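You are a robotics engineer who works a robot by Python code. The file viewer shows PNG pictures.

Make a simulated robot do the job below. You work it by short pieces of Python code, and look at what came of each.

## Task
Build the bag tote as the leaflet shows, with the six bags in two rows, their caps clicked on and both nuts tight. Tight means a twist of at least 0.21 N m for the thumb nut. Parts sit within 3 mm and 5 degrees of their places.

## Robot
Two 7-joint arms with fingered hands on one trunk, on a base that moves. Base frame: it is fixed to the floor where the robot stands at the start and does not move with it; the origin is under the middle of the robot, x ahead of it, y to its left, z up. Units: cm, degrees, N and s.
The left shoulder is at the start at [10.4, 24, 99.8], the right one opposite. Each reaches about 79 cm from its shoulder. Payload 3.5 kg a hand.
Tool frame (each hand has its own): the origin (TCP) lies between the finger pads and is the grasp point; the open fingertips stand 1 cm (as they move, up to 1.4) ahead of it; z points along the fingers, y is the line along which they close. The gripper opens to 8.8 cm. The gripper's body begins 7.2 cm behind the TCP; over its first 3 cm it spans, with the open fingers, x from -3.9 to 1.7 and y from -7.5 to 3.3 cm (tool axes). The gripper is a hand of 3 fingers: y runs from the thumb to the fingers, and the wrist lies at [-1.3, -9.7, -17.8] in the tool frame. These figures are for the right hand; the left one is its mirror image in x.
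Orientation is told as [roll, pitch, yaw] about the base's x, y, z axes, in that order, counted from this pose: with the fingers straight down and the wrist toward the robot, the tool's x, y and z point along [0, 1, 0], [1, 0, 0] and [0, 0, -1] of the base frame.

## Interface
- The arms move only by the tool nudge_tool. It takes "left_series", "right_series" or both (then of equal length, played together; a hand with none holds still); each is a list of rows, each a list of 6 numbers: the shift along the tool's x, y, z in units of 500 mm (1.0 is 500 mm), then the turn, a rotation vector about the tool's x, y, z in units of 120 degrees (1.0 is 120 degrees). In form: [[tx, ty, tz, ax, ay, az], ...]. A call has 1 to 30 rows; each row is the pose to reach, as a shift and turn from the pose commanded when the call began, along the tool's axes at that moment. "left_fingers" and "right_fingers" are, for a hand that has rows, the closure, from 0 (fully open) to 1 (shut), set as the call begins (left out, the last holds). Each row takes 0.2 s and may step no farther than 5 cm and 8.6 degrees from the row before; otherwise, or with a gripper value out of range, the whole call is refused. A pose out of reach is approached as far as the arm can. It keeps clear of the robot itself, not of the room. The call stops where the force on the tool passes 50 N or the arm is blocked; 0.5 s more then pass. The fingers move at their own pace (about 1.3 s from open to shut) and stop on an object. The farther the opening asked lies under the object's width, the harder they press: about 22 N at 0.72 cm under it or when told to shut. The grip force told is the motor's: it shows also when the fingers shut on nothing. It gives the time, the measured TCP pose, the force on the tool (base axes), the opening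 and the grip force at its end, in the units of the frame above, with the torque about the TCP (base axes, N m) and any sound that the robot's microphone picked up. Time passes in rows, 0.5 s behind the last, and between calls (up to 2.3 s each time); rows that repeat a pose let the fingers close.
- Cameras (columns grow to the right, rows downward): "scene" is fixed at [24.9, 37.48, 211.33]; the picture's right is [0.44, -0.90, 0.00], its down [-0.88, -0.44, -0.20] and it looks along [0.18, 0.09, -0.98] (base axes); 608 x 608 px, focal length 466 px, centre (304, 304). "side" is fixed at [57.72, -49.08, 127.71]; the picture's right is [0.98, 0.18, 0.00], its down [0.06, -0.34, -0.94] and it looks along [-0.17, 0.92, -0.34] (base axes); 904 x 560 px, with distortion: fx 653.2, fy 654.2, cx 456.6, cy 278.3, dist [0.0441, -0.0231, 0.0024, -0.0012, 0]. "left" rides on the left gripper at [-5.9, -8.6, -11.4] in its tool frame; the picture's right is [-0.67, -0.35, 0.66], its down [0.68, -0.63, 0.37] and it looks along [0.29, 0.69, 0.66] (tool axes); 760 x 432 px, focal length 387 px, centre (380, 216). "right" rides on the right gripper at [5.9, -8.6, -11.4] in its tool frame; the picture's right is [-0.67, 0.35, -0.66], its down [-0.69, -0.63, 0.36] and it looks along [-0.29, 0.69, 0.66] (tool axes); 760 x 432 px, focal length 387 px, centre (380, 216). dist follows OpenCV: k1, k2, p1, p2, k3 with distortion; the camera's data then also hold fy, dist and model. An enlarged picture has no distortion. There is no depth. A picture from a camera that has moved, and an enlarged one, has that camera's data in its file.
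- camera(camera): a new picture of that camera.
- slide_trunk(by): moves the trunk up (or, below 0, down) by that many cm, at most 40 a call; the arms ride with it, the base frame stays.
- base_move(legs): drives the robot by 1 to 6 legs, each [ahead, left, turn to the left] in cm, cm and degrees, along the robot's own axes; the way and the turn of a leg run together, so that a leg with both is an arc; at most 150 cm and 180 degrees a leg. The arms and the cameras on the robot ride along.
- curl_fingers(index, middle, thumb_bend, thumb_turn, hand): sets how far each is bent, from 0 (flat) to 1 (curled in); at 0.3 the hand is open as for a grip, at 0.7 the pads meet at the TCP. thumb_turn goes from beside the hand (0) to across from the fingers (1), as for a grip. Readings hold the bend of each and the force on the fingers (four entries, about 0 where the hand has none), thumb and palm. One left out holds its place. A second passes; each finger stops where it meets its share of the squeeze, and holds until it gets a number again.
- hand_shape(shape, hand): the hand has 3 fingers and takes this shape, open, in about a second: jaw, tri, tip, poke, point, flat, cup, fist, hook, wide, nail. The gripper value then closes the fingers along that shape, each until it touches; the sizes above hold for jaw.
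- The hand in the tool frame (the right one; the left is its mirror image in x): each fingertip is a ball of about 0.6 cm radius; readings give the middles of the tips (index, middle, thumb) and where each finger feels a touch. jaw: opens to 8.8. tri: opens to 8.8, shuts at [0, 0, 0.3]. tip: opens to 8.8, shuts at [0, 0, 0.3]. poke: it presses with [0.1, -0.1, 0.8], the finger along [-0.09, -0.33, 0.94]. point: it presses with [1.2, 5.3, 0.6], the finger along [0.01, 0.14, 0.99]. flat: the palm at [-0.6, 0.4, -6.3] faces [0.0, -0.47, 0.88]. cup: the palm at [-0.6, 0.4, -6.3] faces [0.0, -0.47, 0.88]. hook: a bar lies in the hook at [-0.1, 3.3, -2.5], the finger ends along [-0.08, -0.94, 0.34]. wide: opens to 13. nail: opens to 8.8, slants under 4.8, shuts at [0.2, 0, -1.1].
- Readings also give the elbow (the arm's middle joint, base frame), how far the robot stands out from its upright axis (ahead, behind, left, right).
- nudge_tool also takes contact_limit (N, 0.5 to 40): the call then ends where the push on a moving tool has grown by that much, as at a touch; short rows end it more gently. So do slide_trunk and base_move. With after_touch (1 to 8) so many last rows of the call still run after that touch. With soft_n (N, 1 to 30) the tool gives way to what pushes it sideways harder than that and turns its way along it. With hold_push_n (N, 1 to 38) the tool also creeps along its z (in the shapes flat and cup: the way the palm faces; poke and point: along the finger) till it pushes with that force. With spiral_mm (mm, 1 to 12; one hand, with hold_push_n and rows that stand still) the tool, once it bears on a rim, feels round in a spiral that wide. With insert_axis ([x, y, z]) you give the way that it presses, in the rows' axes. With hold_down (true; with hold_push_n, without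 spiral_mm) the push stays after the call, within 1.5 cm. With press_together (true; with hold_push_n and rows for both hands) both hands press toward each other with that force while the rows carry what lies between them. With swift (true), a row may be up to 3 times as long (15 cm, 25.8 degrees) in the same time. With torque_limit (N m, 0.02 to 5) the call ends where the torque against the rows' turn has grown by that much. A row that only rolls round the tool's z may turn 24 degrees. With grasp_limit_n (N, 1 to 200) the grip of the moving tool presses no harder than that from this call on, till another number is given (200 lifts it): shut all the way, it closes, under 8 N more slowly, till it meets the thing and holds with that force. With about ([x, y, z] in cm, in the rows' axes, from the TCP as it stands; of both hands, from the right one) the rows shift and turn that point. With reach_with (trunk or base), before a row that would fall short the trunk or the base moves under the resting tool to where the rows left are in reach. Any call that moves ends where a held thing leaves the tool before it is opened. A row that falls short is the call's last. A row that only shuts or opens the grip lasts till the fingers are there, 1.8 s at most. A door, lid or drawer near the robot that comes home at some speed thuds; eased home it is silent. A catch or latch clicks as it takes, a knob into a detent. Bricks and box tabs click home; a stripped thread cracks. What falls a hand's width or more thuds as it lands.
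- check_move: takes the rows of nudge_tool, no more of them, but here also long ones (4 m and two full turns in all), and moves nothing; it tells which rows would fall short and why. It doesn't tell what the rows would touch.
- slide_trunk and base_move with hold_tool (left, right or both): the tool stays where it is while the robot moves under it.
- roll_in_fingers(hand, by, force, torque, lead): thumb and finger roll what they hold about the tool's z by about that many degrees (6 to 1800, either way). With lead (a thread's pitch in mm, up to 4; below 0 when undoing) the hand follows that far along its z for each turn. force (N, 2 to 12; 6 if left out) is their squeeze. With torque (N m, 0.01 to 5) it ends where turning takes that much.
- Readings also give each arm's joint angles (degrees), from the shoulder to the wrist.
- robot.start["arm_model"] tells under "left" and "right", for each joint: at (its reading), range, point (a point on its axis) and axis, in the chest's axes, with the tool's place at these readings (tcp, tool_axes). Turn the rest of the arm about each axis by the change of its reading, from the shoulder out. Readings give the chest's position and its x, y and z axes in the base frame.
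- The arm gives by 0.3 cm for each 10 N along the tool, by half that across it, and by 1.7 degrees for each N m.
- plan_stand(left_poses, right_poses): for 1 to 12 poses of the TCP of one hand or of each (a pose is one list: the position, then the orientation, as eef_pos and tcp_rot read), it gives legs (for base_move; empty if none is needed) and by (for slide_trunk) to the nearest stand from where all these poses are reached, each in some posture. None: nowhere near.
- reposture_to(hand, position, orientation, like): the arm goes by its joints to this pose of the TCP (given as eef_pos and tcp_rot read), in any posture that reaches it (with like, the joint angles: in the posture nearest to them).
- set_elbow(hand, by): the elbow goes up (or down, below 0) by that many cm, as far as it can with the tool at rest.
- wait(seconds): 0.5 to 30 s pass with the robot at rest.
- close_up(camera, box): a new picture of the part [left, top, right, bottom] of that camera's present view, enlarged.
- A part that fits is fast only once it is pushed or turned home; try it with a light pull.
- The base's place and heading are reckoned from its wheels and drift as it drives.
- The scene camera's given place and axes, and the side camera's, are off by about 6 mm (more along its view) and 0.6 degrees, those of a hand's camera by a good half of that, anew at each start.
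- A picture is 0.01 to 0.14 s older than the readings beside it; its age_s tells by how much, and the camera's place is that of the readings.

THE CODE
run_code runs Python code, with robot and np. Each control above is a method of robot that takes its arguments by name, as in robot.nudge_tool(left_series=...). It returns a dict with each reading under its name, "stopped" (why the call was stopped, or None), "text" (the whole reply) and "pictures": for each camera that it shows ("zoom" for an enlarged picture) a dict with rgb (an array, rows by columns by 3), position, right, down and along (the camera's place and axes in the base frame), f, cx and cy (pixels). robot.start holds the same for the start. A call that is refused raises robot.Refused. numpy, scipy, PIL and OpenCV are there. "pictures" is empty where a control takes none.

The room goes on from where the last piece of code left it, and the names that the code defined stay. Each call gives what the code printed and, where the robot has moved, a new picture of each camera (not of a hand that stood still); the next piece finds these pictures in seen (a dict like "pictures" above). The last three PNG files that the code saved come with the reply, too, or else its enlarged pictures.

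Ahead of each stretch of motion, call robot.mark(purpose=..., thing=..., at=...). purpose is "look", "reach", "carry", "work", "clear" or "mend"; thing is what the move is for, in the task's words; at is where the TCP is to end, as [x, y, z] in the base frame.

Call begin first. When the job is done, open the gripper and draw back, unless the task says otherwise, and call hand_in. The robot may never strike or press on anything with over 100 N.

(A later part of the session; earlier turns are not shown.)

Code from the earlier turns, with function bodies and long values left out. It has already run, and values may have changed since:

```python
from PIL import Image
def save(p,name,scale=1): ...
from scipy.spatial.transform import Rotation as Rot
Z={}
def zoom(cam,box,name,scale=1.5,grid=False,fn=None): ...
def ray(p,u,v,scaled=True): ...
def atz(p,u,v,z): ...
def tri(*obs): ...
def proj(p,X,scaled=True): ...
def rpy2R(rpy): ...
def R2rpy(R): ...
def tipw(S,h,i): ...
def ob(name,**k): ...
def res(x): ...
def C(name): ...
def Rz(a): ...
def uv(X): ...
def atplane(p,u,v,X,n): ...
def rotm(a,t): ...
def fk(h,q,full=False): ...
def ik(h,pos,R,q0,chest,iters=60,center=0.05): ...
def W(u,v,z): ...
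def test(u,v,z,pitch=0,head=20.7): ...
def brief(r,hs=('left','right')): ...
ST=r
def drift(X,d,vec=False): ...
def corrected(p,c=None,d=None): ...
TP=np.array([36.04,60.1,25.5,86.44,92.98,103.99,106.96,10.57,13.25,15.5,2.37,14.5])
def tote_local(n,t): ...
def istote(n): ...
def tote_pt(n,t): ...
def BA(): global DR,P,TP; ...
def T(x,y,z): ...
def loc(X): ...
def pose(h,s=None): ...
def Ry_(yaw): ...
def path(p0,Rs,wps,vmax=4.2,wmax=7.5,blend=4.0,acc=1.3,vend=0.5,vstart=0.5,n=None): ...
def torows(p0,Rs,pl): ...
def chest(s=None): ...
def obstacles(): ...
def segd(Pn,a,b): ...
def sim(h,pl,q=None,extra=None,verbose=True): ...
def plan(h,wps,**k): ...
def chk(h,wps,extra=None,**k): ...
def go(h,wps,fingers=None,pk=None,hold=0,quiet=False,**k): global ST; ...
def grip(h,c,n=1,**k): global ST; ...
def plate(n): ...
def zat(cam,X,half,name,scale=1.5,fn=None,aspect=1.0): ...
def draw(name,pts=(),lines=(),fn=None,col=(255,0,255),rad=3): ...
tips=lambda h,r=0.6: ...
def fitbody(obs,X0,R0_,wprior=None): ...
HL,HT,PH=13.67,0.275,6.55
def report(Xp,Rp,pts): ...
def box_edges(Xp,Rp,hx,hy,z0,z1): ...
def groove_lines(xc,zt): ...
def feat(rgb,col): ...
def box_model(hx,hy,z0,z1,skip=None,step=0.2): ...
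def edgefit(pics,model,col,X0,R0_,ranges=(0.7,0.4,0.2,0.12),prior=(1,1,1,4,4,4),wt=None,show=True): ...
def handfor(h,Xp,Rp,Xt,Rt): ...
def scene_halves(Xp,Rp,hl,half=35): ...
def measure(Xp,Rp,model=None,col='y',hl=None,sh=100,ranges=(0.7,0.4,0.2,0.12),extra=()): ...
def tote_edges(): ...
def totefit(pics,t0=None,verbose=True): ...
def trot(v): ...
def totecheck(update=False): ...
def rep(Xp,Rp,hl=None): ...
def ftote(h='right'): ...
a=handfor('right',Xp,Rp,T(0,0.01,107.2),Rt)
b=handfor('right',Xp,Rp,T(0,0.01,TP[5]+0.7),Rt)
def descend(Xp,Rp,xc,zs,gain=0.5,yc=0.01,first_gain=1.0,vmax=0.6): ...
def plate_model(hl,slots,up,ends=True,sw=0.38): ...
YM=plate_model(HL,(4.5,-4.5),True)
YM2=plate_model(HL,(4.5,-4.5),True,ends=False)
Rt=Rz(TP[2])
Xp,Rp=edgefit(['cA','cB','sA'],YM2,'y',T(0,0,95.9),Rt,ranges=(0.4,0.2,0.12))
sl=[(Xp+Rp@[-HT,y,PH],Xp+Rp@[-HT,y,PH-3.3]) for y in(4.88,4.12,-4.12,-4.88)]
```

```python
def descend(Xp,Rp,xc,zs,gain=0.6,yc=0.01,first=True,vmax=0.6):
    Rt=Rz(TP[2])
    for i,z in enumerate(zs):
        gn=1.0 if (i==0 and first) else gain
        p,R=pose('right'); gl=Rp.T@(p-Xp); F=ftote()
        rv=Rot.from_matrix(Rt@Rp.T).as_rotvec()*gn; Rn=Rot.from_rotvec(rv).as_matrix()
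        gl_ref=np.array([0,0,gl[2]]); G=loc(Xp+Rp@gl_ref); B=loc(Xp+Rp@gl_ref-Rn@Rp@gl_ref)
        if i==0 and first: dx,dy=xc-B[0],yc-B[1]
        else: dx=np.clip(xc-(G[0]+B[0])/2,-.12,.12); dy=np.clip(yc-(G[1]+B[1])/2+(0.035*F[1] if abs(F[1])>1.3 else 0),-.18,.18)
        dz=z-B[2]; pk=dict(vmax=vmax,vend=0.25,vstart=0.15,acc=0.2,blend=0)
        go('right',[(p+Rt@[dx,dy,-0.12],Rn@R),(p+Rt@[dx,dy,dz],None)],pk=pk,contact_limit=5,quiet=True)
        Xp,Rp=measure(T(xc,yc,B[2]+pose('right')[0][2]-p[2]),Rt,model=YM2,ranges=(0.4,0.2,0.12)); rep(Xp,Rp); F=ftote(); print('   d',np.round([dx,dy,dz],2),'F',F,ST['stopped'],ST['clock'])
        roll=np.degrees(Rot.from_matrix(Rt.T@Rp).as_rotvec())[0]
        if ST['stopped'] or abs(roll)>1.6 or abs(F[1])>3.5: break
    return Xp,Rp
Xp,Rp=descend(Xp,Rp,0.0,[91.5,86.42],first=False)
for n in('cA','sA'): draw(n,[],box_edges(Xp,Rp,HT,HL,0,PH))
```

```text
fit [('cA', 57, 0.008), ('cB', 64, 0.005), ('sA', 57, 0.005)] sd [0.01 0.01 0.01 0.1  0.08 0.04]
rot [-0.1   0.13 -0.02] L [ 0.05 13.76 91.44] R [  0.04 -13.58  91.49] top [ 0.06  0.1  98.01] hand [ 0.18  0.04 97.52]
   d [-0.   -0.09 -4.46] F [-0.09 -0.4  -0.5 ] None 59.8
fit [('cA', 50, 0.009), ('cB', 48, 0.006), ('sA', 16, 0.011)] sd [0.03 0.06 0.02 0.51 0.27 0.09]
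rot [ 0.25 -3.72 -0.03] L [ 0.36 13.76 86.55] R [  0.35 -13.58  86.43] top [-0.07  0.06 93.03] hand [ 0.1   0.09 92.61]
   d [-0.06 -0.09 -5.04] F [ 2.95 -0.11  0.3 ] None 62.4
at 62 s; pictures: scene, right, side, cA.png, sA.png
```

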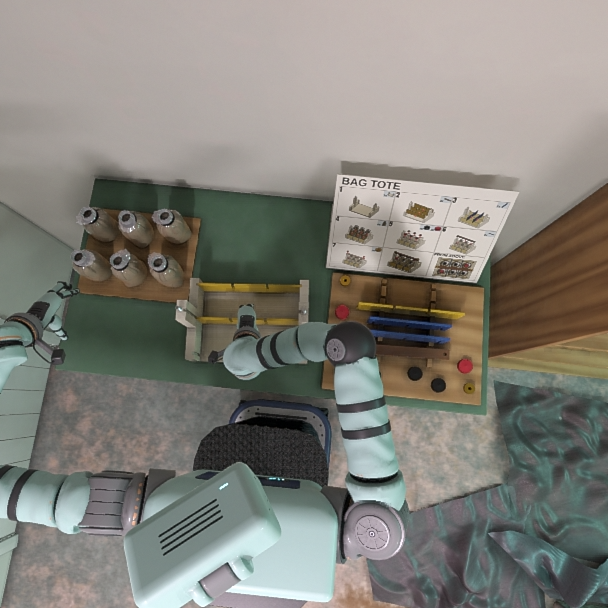

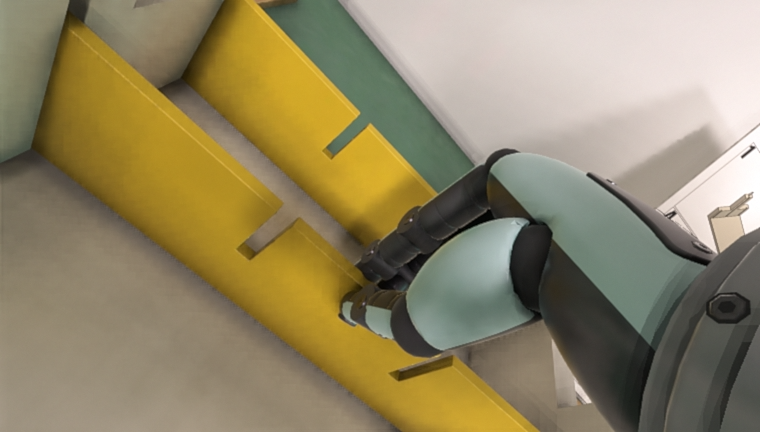

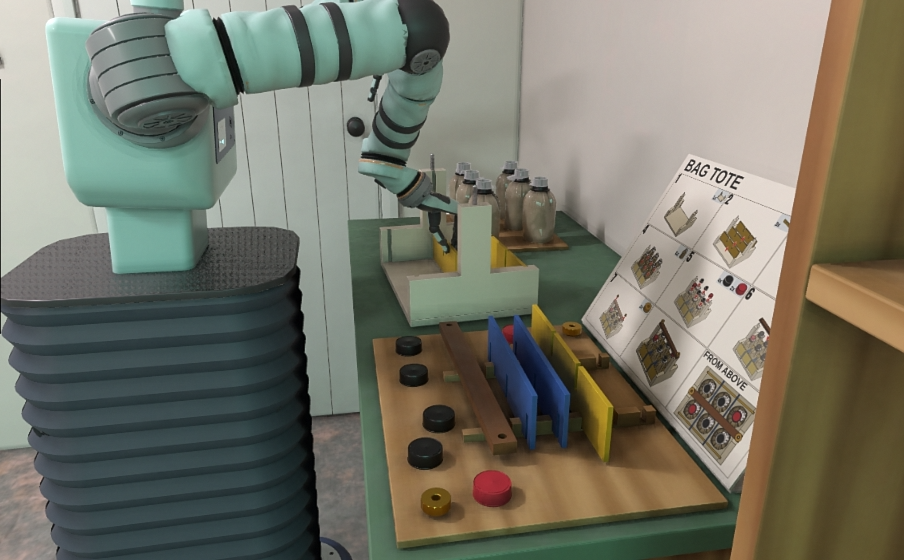

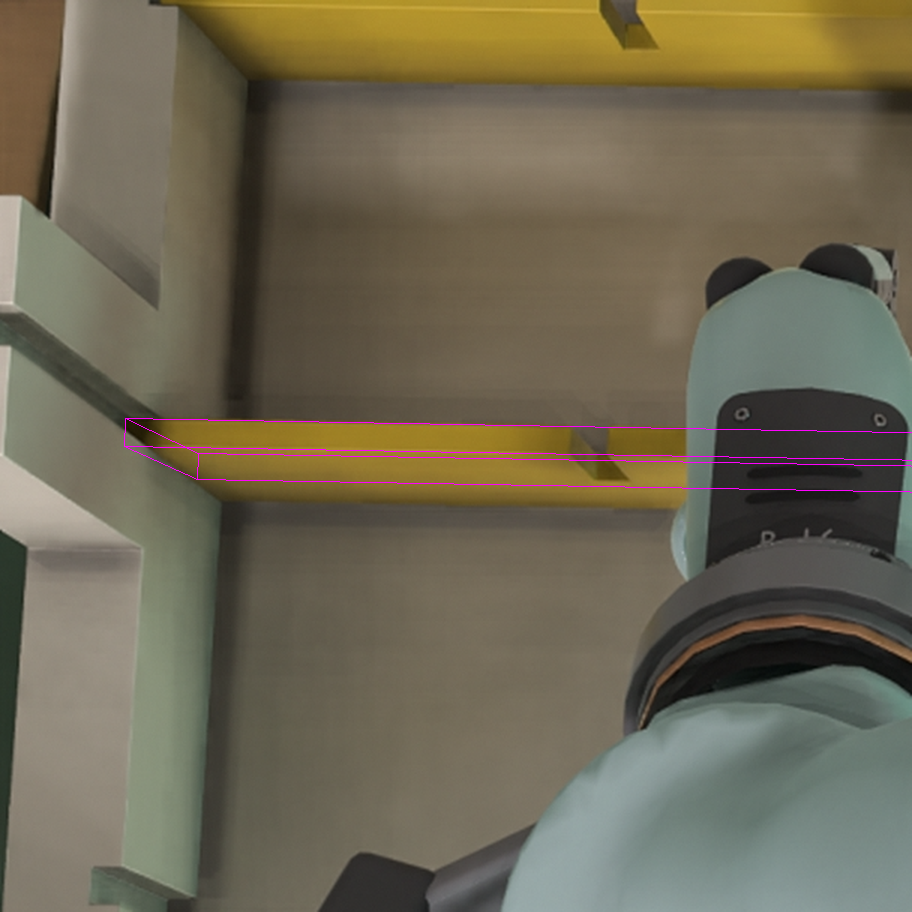

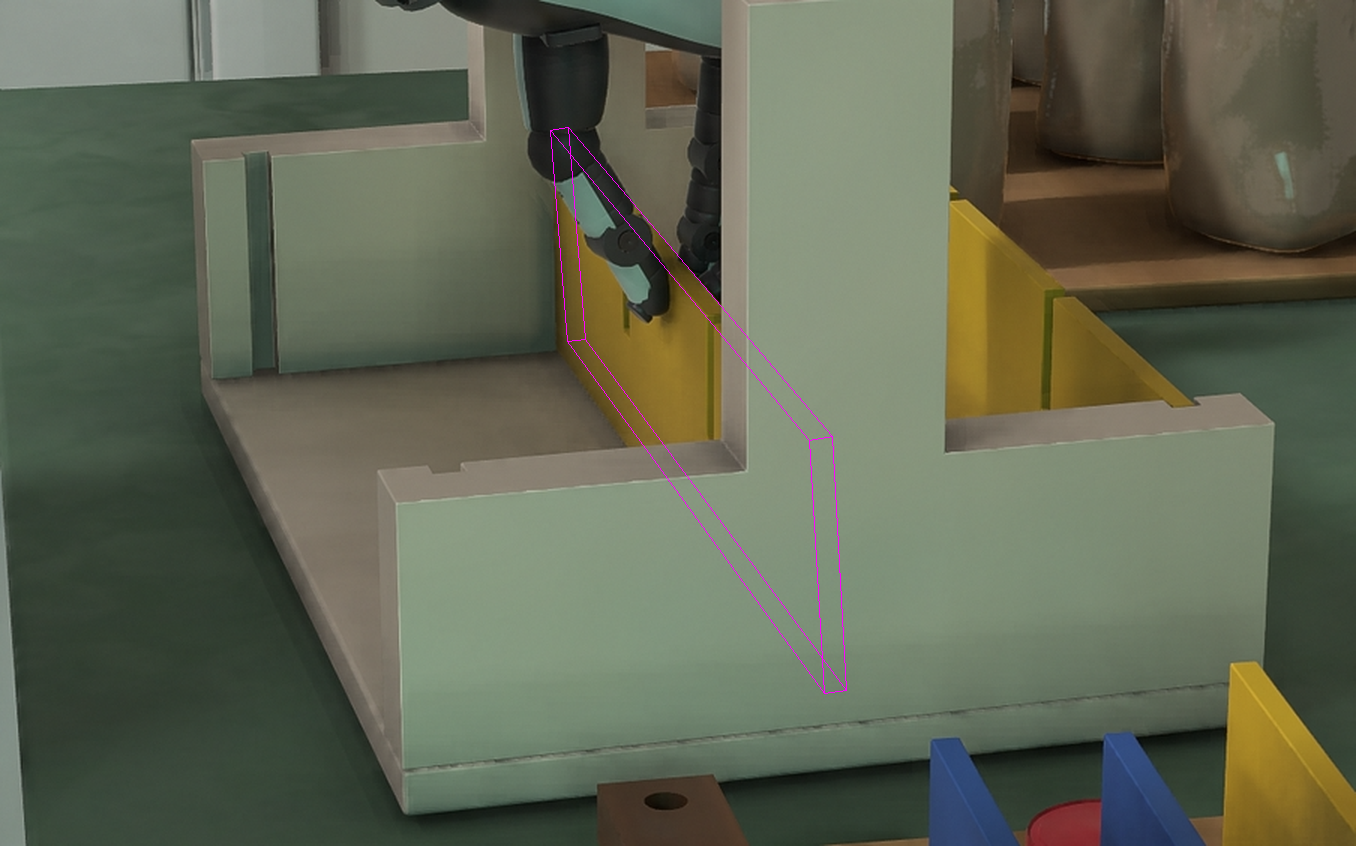

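```python
def clearance(h,pl,extra=None,open_=2.5,held=None):
    O=obstacles(); O.update(extra or {}); sx=1 if h=='right' else -1; worst={}
    pl2=[]
    for (p,R),(p2,R2) in zip(pl[:-1],pl[1:]): pl2+=[(p,R),((p+p2)/2,R)]
    for p,R in pl2+[pl[-1]]:
        tw=lambda x,y,z: p+R@np.array([sx*x,y,z]); w=open_/2+.6
        caps={'th':(tw(0,-w,.3),tw(0,-max(w+1,2.8),-4),0.9),'th2':(tw(0,-max(w+1,2.8),-4),tw(0,-2.8,-8),1.3),'fi':(tw(-.2,w,.3),tw(-.3,max(w+.3,3),-3),1.5),'fi2':(tw(-.3,max(w+.3,3),-3),tw(-.5,2.5,-7),1.7)}
        for k,(a,b,r) in (held or {}).items(): caps[k]=(p+R@np.array(a),p+R@np.array(b),r)
        for cn,(a,b,rad) in caps.items():
            for on,Pn in O.items():
                d=segd(Pn,a,b)-rad
                if d<worst.get((cn,on),99): worst[(cn,on)]=d
    print('hand clearance',{k:round(float(v),1) for k,v in worst.items() if v<3.5})
def safe(h,wps,pk,extra=None,**k):
    pl,rows=plan(h,wps,**pk); print(len(rows),'rows'); sim(h,pl,extra=extra); clearance(h,pl,extra,**k)
p,R=pose('right')
robot.mark(purpose='clear',thing='yellow divider',at=list(p+[0,0,4]))
go('right',[(p+[0,0,0.05],R)],fingers=0.76,pk=dict(n=1),quiet=True)
c1,y1=plate('Y1'); g=c1+Rz(y1)@[0.15,0.05,-0.42]
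robot.mark(purpose='reach',thing='yellow divider',at=list(g))
wps=[(np.r_[p[:2],111.5],R),(g+[0,0,16],Ry_(y1)),(g,None)]
pk=dict(blend=[8,10],vend=0.3)
safe('right',wps,pk)
```

```text
23 rows
sim q [  81.   80. -104.  107. -146.   41. -115.] margin 12 err 0.0 elbow uv [ 34. -13. 126.] {}
hand clearance {('th', 'postR'): 2.2, ('fi', 'postR'): 3.1}
at 64 s; pictures: scene, right, side
```

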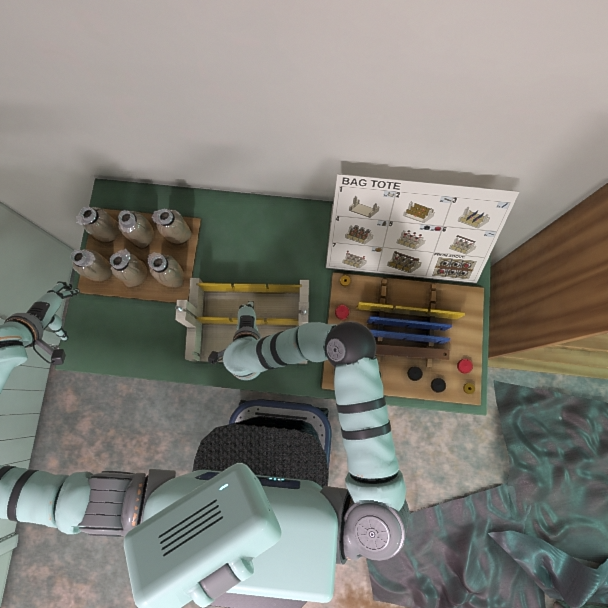

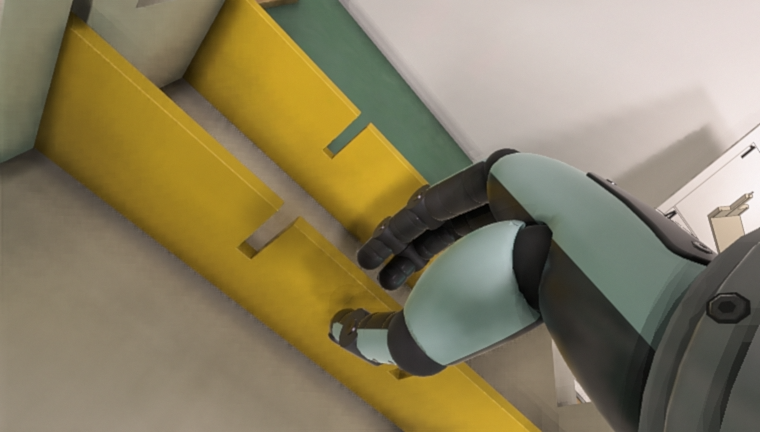

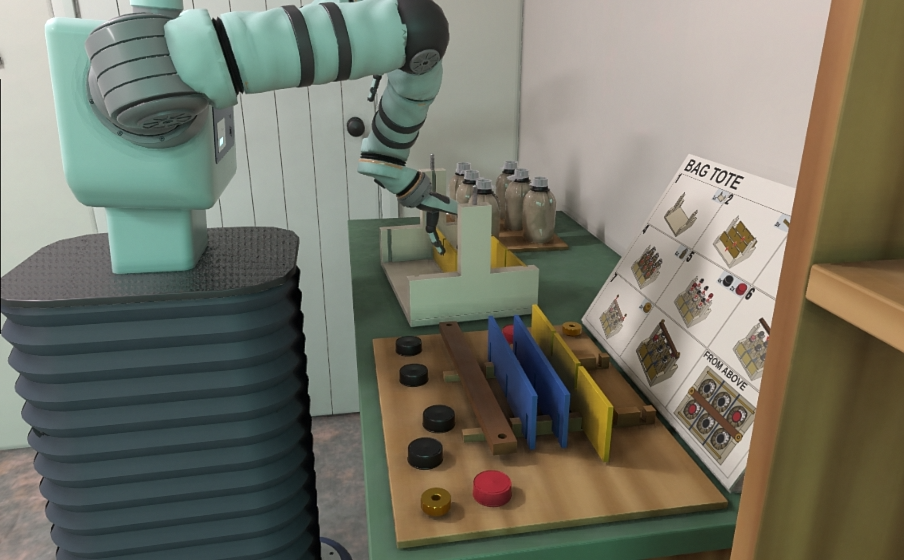

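```python
go('right',wps,pk=pk); print(g)
p,R=pose('right'); print('off',(g-p)@Rz(y1))
assert np.linalg.norm(g-p)<0.5
go('right',[(p+0.6*(g-Rz(y1)@[0.09,0,0]-p),R)],fingers=1.0,pk=dict(n=1),hold=4); print(ST['right_fingertips'],ST['right_finger forces'])
p0,Rg=pose('right'); off=p0[2]-86.25
totecheck(True); Rt=Rz(TP[2])
hov=T(-9,0,96.0+off); Rh=trot([0.3,-5,-0.8])@Ry_(TP[2])
wps=[(p0+[0,0,3.5],Rg),(np.r_[p0[:2],97.5+off],None),(T(-9,-33,97.8+off),Rh),(T(-9,-2,97.5+off),None),(hov,None)]
pk=dict(blend=[1,4,7,1.5],vmax=3.8,vstart=0.3,acc=0.9)
held={'pl':((-13.7,0,6.1),(13.7,0,6.1),.4),'pl2':((-13.7,0,0),(13.7,0,0),.4)}
safe('right',wps,pk,held=held,open_=0)
print(robot.check_move(right_series=plan('right',wps,**pk)[1])['text'])
```

```text
stopped: None | clock 68.7
right [58.06, 23.97, 92.14] [0.2, 0.1, 21.2] F [0.0, -0.5, -0.3] T [-0.02, -0.01, -0.01] w 2.13 g 0.1 q [89.7, 78.1, -116.3, 106.7, -147.9, 36.0, -105.8] el [37.03, 0.9, 128.31]
  >> right joints allow a turn about the tool's z of: [330.0, -30.0]
[57.86 23.96 92.38]
off [-0.19  0.06  0.24]
stopped: None | clock 70.0
right [57.73, 23.82, 92.19] [0.2, 0.1, 21.2] F [0.5, 0.1, -1.2] T [-0.01, 0.04, -0.03] w 0.0 g 22.6 q [90.0, 78.4, -116.3, 107.2, -147.9, 36.4, -106.0] el [36.81, 0.6, 128.66]
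  >> right joints allow a turn about the tool's z of: [330.0, -30.0]
[[0.58, 0.58, 0.35], [-0.92, 0.52, 0.35], [-0.01, -0.83, 0.21]] [15.1, 6.4, 0.1, 0.0, 21.2, 0.1]
tote [35.99 60.35 26.06] 71 med 0.025 shift in tote axes [-0.01 -0.02] -0.005
21 rows
sim q [ 123.   17. -103.  120. -144.   89.  -72.] margin 0 err 7.06 elbow uv [ 43.  20. 137.] {}
hand clearance {('fi', 'postR'): 3.3, ('fi2', 'postR'): 3.1}
right hand would fall short: row 10, 11, 12, 13, 14, 15, 16, 17, 20 (row 10: joint 3, 4, 5 at its end (1 is at the shoulder); short by 3.4 cm and 0.0 degrees; another posture of the arm reaches the last pose; with reach_with the robot looks for a place from which the rows are in reach)
right fingertips at the last pose, as now bent (base frame): [[28.2, 57.4, 101.7], [28.9, 55.9, 101.8], [27.3, 56.3, 101.8]]
at 70 s; pictures: scene, right, side, 231_zoom.png, 232_zoom.png
```

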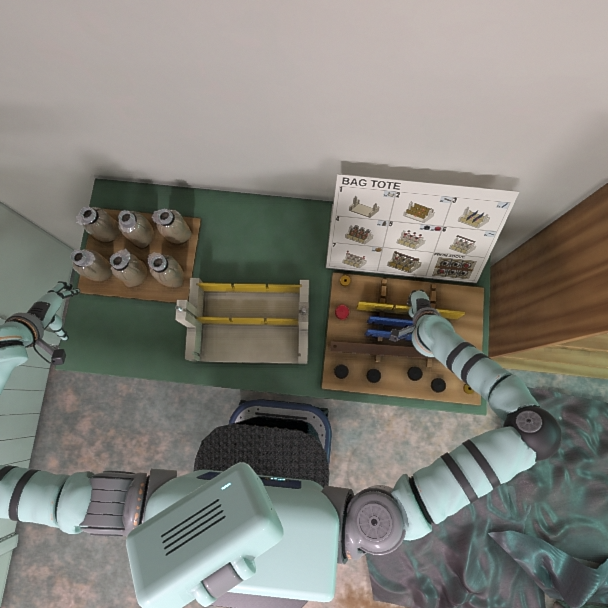

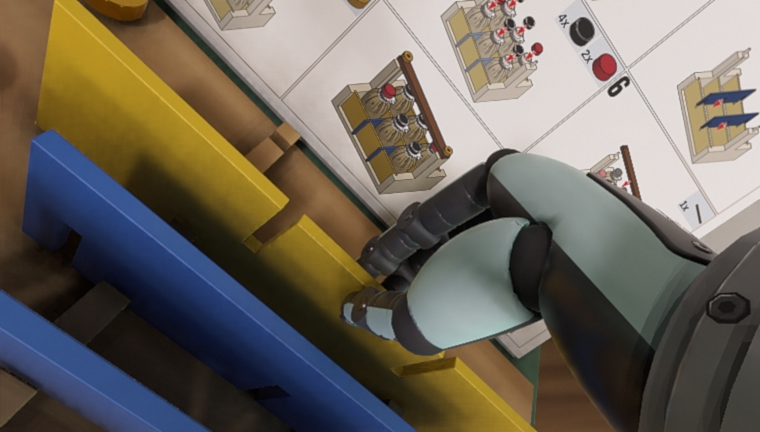

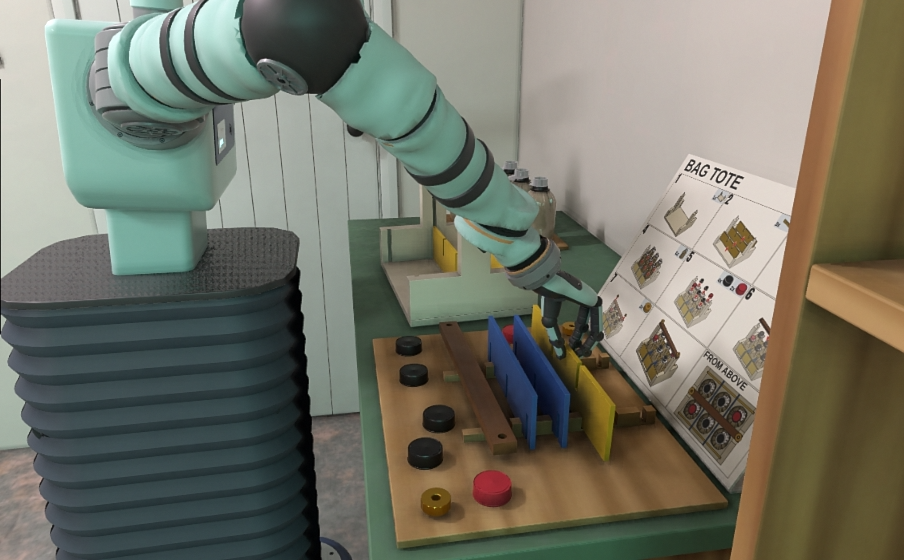

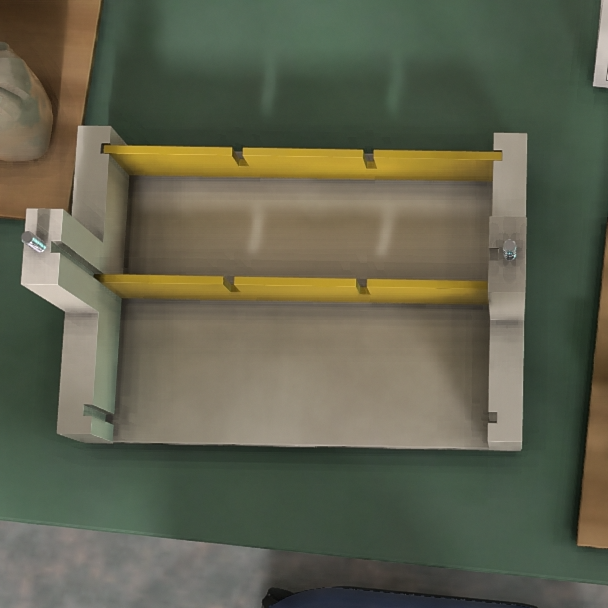

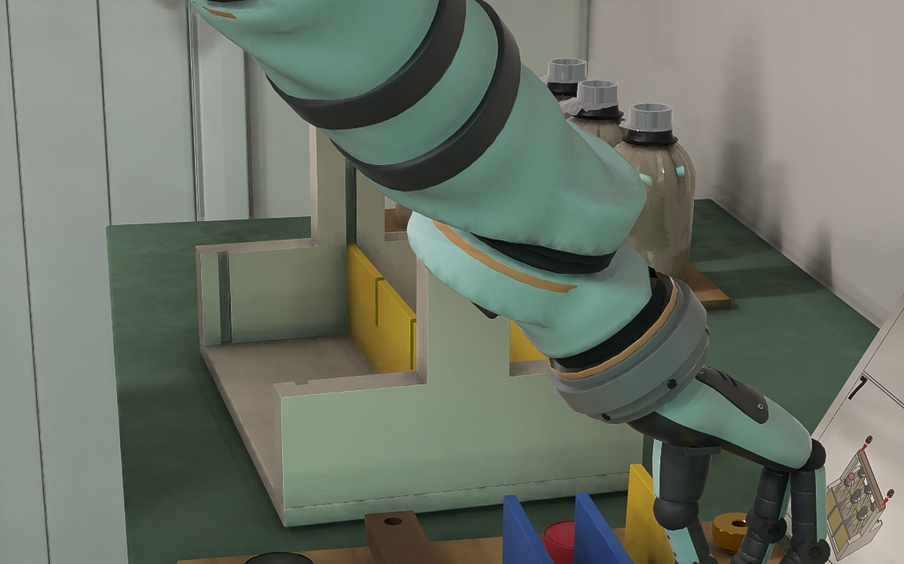

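```python
wps=[(p0+[0,0,3.5],Rg),(np.r_[p0[:2],110.2+off],None),(T(-1,-6,110.2+off),Rh),(T(-9,0,108.5+off),None),(hov,None)]
pk=dict(blend=[1,9,4,4],vmax=3.8,vstart=0.3,acc=0.9)
safe('right',wps,pk,held=held,open_=0)
print(robot.check_move(right_series=plan('right',wps,**pk)[1])['text'])
Image.new('RGB',(8,8)).save('x.png')
```

```text
27 rows
sim q [ 127.   15. -106.  120. -140.   83.  -68.] margin 18 err 0.0 elbow uv [ 42.  21. 138.] {}
hand clearance {('pl', 'postR'): 2.6}
every row is in reach
right fingertips at the last pose, as now bent (base frame): [[28.2, 57.4, 101.7], [28.9, 55.9, 101.8], [27.3, 56.3, 101.8]]
at 70 s; pictures: scene, side, x.png
```

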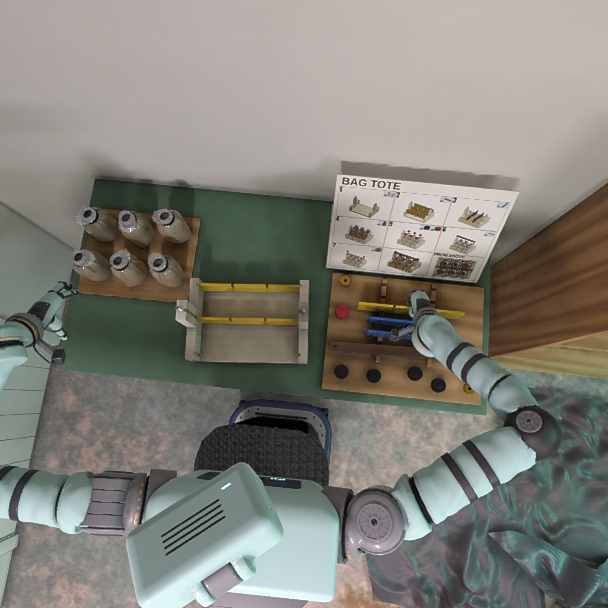

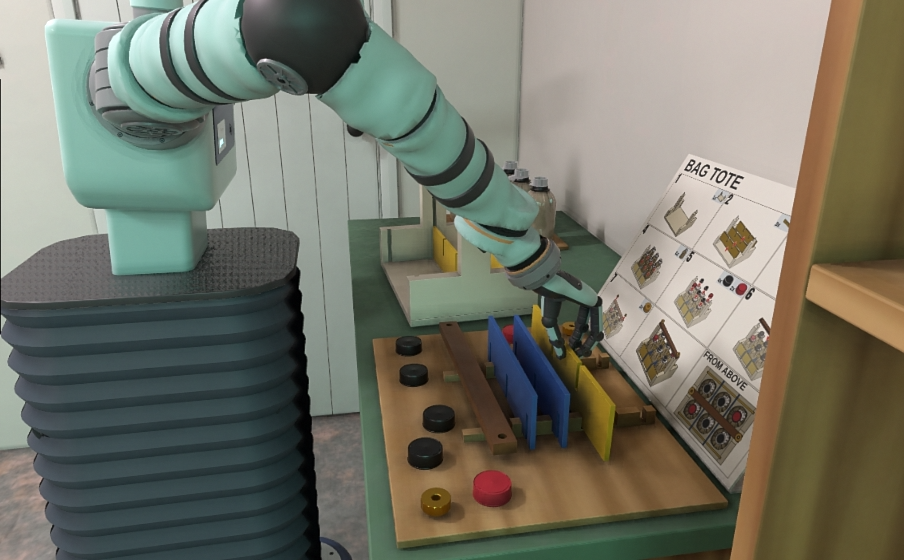

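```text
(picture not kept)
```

```python
robot.mark(purpose='carry',thing='yellow divider',at=list(T(-9,0,TP[3]+off)))
go('right',wps,pk=pk)
Xp,Rp=measure(T(-9,0,96.0),Rt,ranges=(1.0,0.5,0.25,0.12)); rep(Xp,Rp)
for n in('cA','cB','sA'): draw(n,[],groove_lines(-9,TP[4])+box_edges(Xp,Rp,HT,HL,0,PH))
```

```text
stopped: None | clock 75.8
right [27.96, 56.65, 102.26] [0.6, -4.9, 25.1] F [0.2, -0.1, 0.6] T [-0.01, -0.01, -0.01] w 0.0 g 21.6 q [127.7, 15.8, -106.1, 120.5, -139.6, 82.8, -66.6] el [32.21, 34.65, 139.04]
  >> right joints allow a turn about the tool's z of: [40.0, -160.0]
fit [('cA', 50, 0.007), ('cB', 61, 0.009), ('sA', 93, 0.003)] sd [0.01 0.01 0.02 0.1  0.07 0.02]
rot [ 0.09 -0.11  2.88] L [-9.63 13.81 96.3 ] R [ -8.25 -13.49  96.26] top [ -8.95   0.15 102.83] hand [ -8.84   0.2  102.26]
at 76 s; pictures: scene, right, side, cA.png, cB.png, sA.png
```

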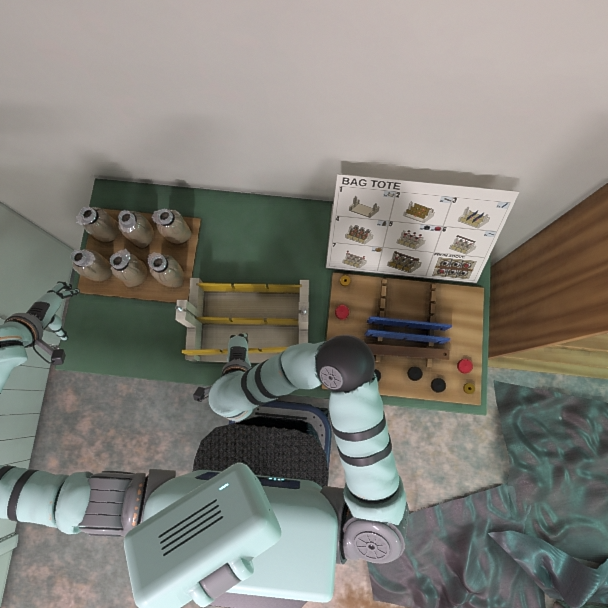

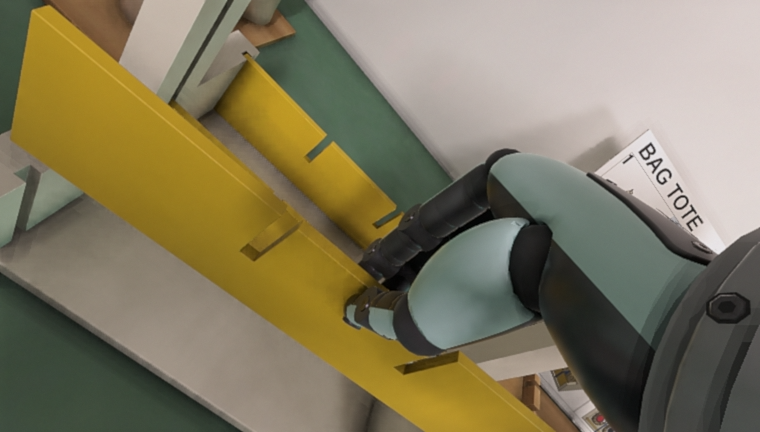

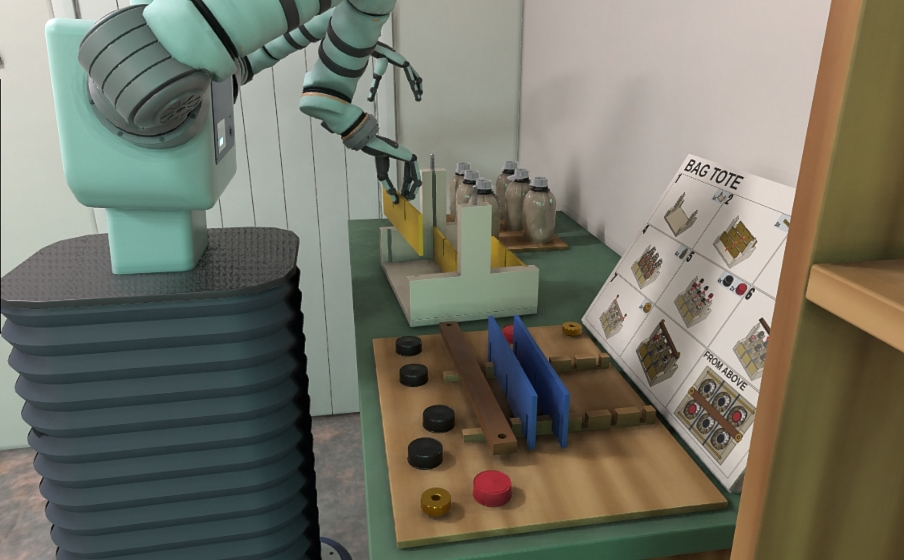

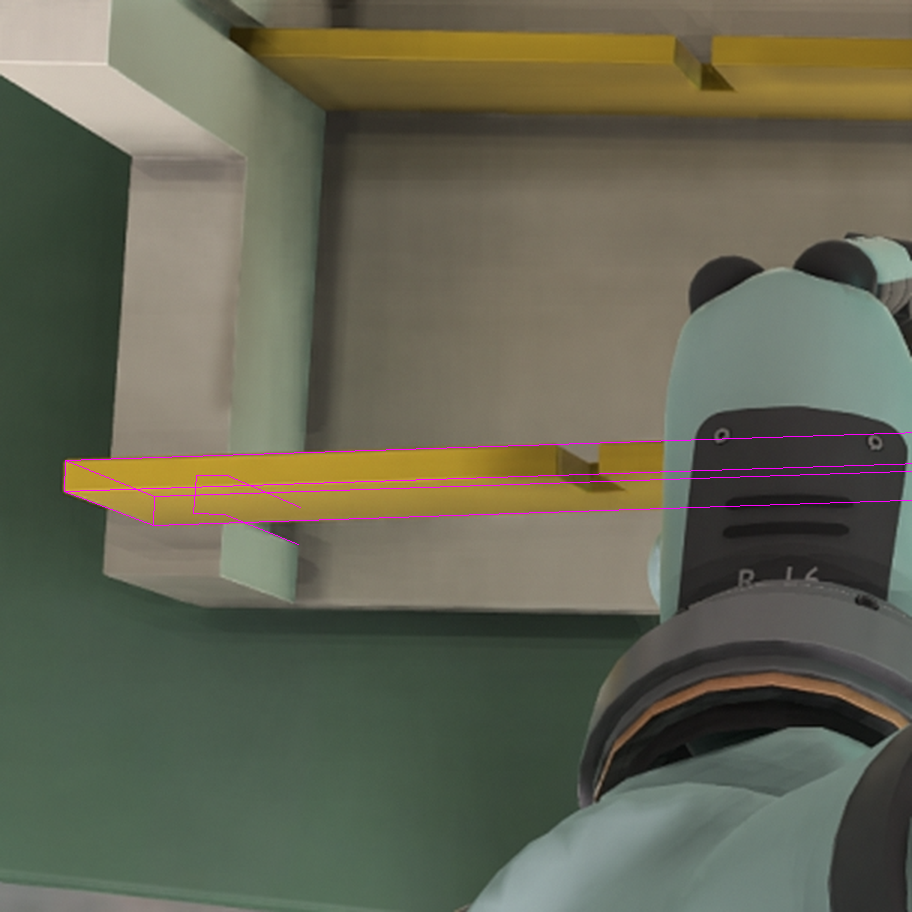

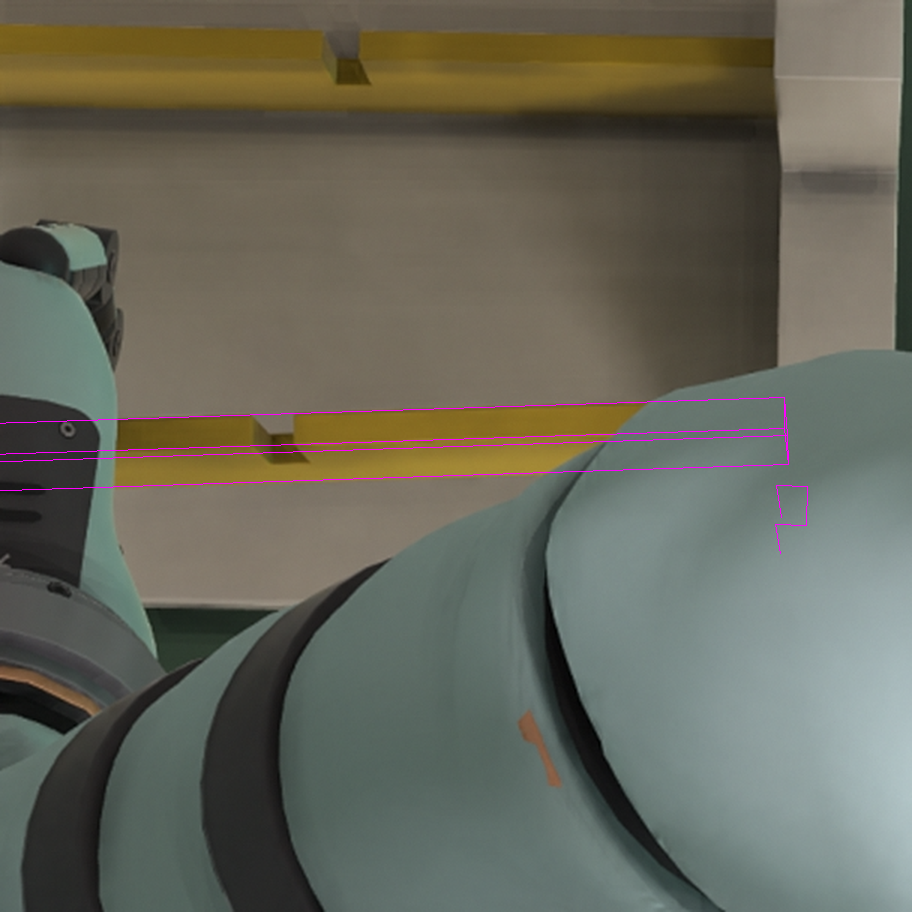

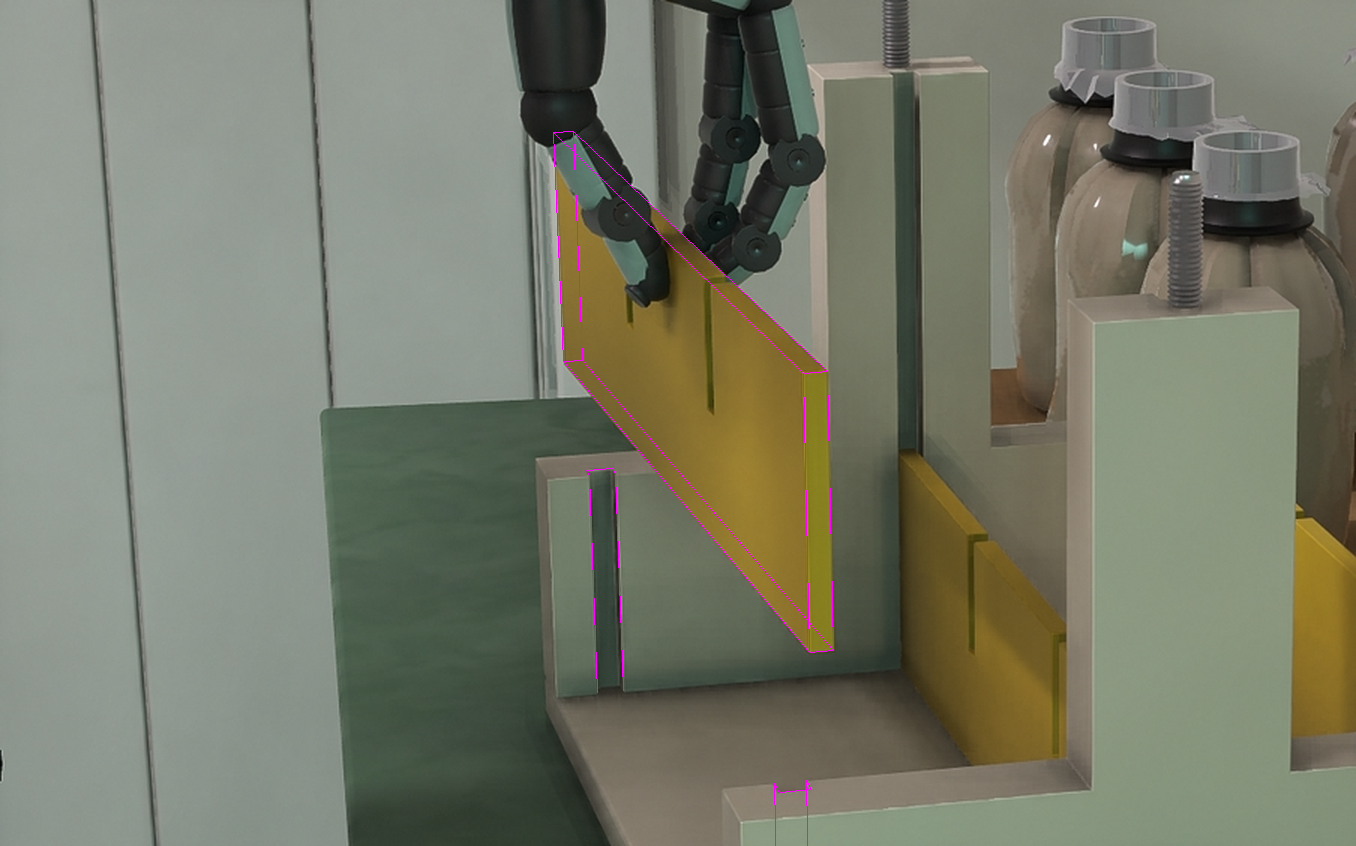

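```python
a=handfor('right',Xp,Rp,T(-9,0.01,95.4),Rt); b=handfor('right',Xp,Rp,T(-9,0.01,TP[4]+0.7),Rt)
go('right',[a,b],pk=dict(vmax=1.0,wmax=2.0,vend=0.2,acc=0.5,blend=0.4))
Xp,Rp=measure(T(-9,0,TP[4]+0.7),Rt,ranges=(0.6,0.3,0.12)); rep(Xp,Rp)
e=max(np.abs(loc(Xp+Rp@[0,s*HL,0])[:2]-[-9,s*HL]).max() for s in(1,-1)); print('err',e)
if e<0.22:
    Xp,Rp=descend(Xp,Rp,-9.0,[92.0,89.3,86.42])
for n in('cA','sA'): draw(n,[],box_edges(Xp,Rp,HT,HL,0,PH))
```

```text
stopped: None | clock 77.2
right [28.06, 56.49, 99.52] [0.4, -4.7, 22.4] F [-0.1, 0.7, -0.4] T [0.0, -0.01, 0.03] w 0.0 g 21.5 q [125.4, 12.3, -108.3, 118.6, -141.4, 84.1, -63.1] el [32.05, 36.12, 137.12]
  >> right joints allow a turn about the tool's z of: [290.0, -180.0]
fit [('cA', 46, 0.006), ('cB', 40, 0.007), ('sA', 86, 0.004)] sd [0.01 0.02 0.03 0.16 0.1  0.03]
rot [-0.19  0.13  0.32] L [-9.08 13.65 93.63] R [ -8.93 -13.69  93.72] top [ -8.99   0.   100.22] hand [-8.82  0.01 99.52]
err 0.08256393769477022
fit [('cA', 36, 0.025), ('cB', 42, 0.072), ('sA', 53, 0.007)] sd [0.02 0.03 0.04 0.27 0.2  0.07]
rot [-3.58 -0.77 -0.6 ] L [-8.82 13.42 91.57] R [ -9.12 -13.86  93.28] top [-9.05  0.19 98.96] hand [-9.02  0.05 98.23]
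   d [-0.01  0.01 -1.67] F [-0.37  1.29  0.2 ] stopped in row 5 (right hand): the force on the tool changed by as much as was asked; the commanded pose now lies on the row's line, as far along as the tool got 78.9
at 79 s; pictures: scene, right, side, cA.png, sA.png
```

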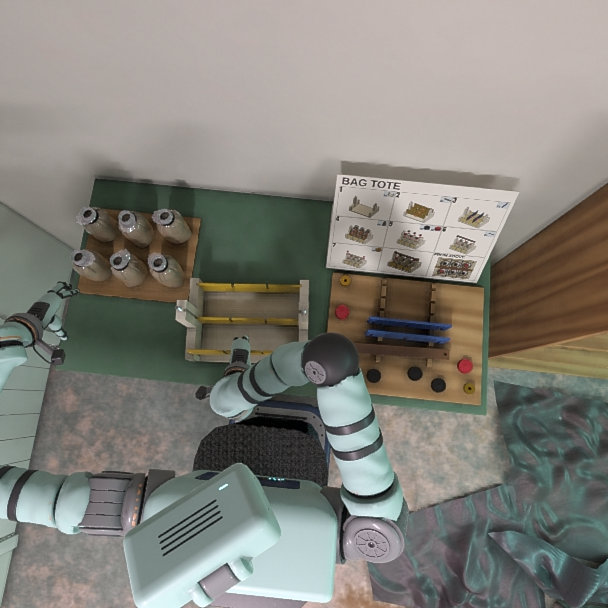

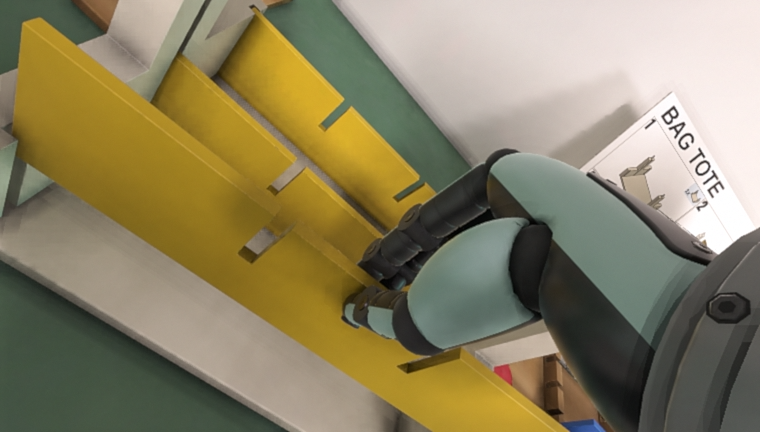

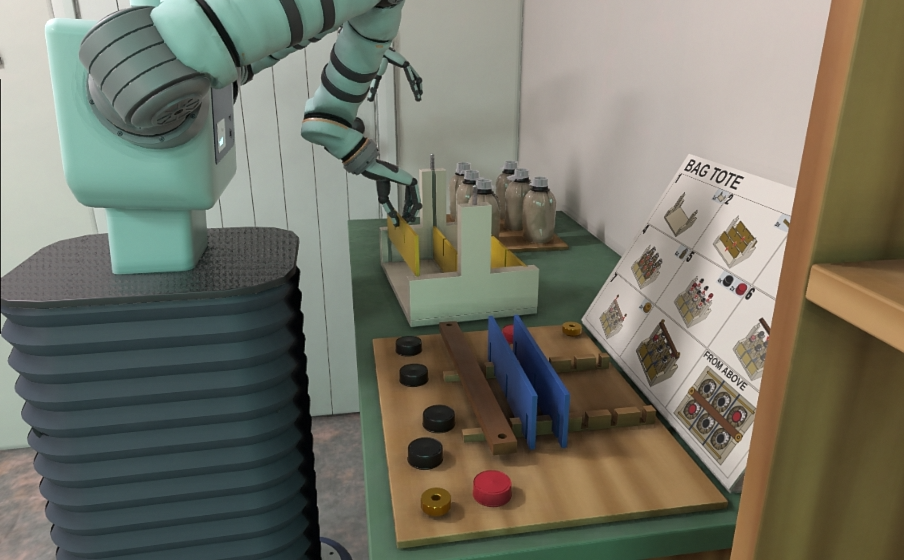

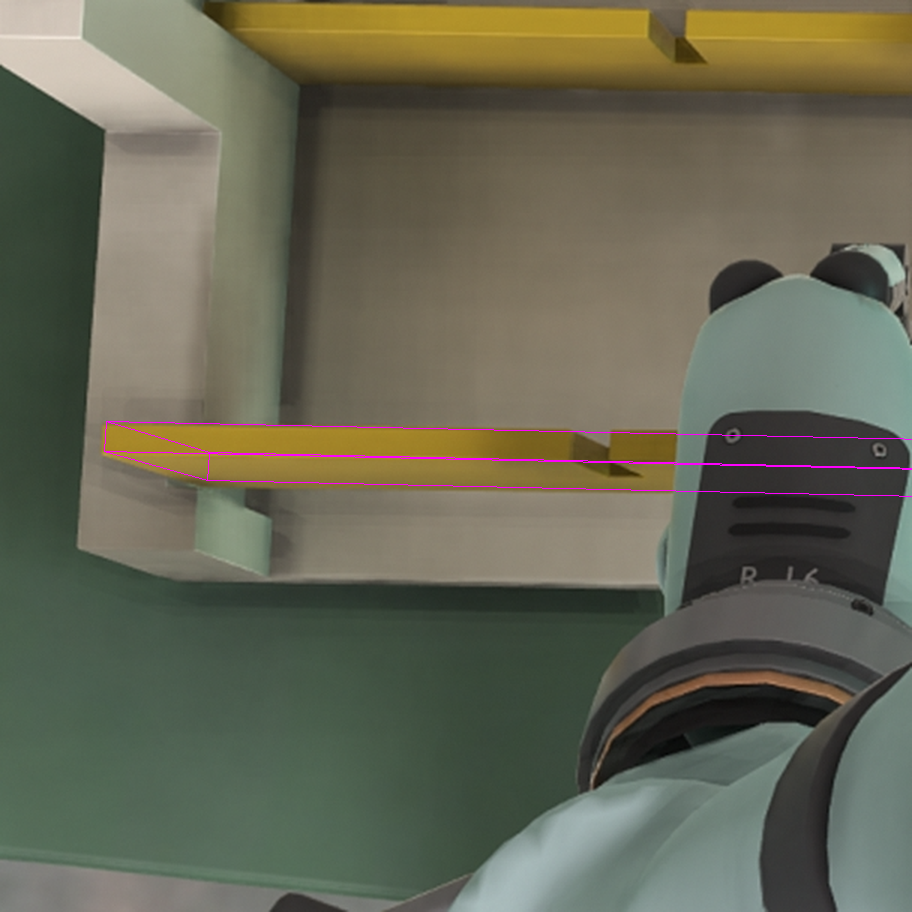

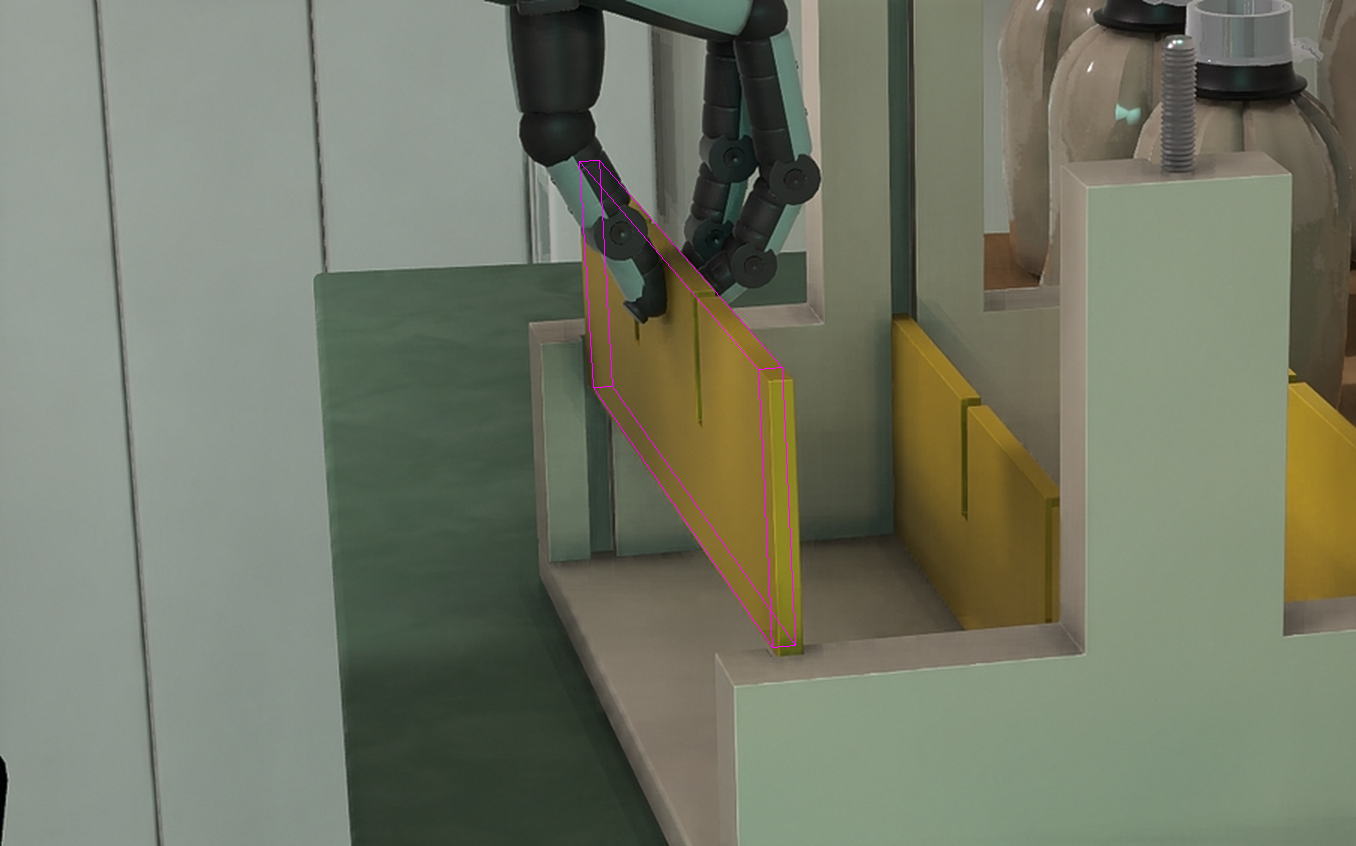

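```python
Xp,Rp=edgefit(['cA','cB','sA'],YM,'y',T(-8.95,-0.1,92.3),trot([-3,0,0])@Rt,ranges=(0.4,0.2,0.12,0.1)); rep(Xp,Rp)
t=totecheck()
zat('side',T(-9,-13.5,94),38,'sB',1.3,fn=False); draw('sB',[],groove_lines(-9,TP[4])+box_edges(Xp,Rp,HT,HL,0,PH))
save(Z['sB'],'sB0.png',1.3)
draw('cA',[],groove_lines(-9,TP[4])+box_edges(Xp,Rp,HT,HL,0,PH))
```

```text
fit [('cA', 45, 0.005), ('cB', 27, 0.01), ('sA', 69, 0.004)] sd [0.01 0.01 0.03 0.15 0.1  0.02]
rot [-2.61 -0.36  0.02] L [-8.92 13.55 91.71] R [ -8.92 -13.76  92.96] top [-8.96  0.19 98.88] hand [-9.02  0.05 98.23]
tote [35.99 60.37 26.05] 86 med 0.023 shift in tote axes [0.01 0.01] -0.007
at 79 s; pictures: sB.png, sB0.png, cA.png
```

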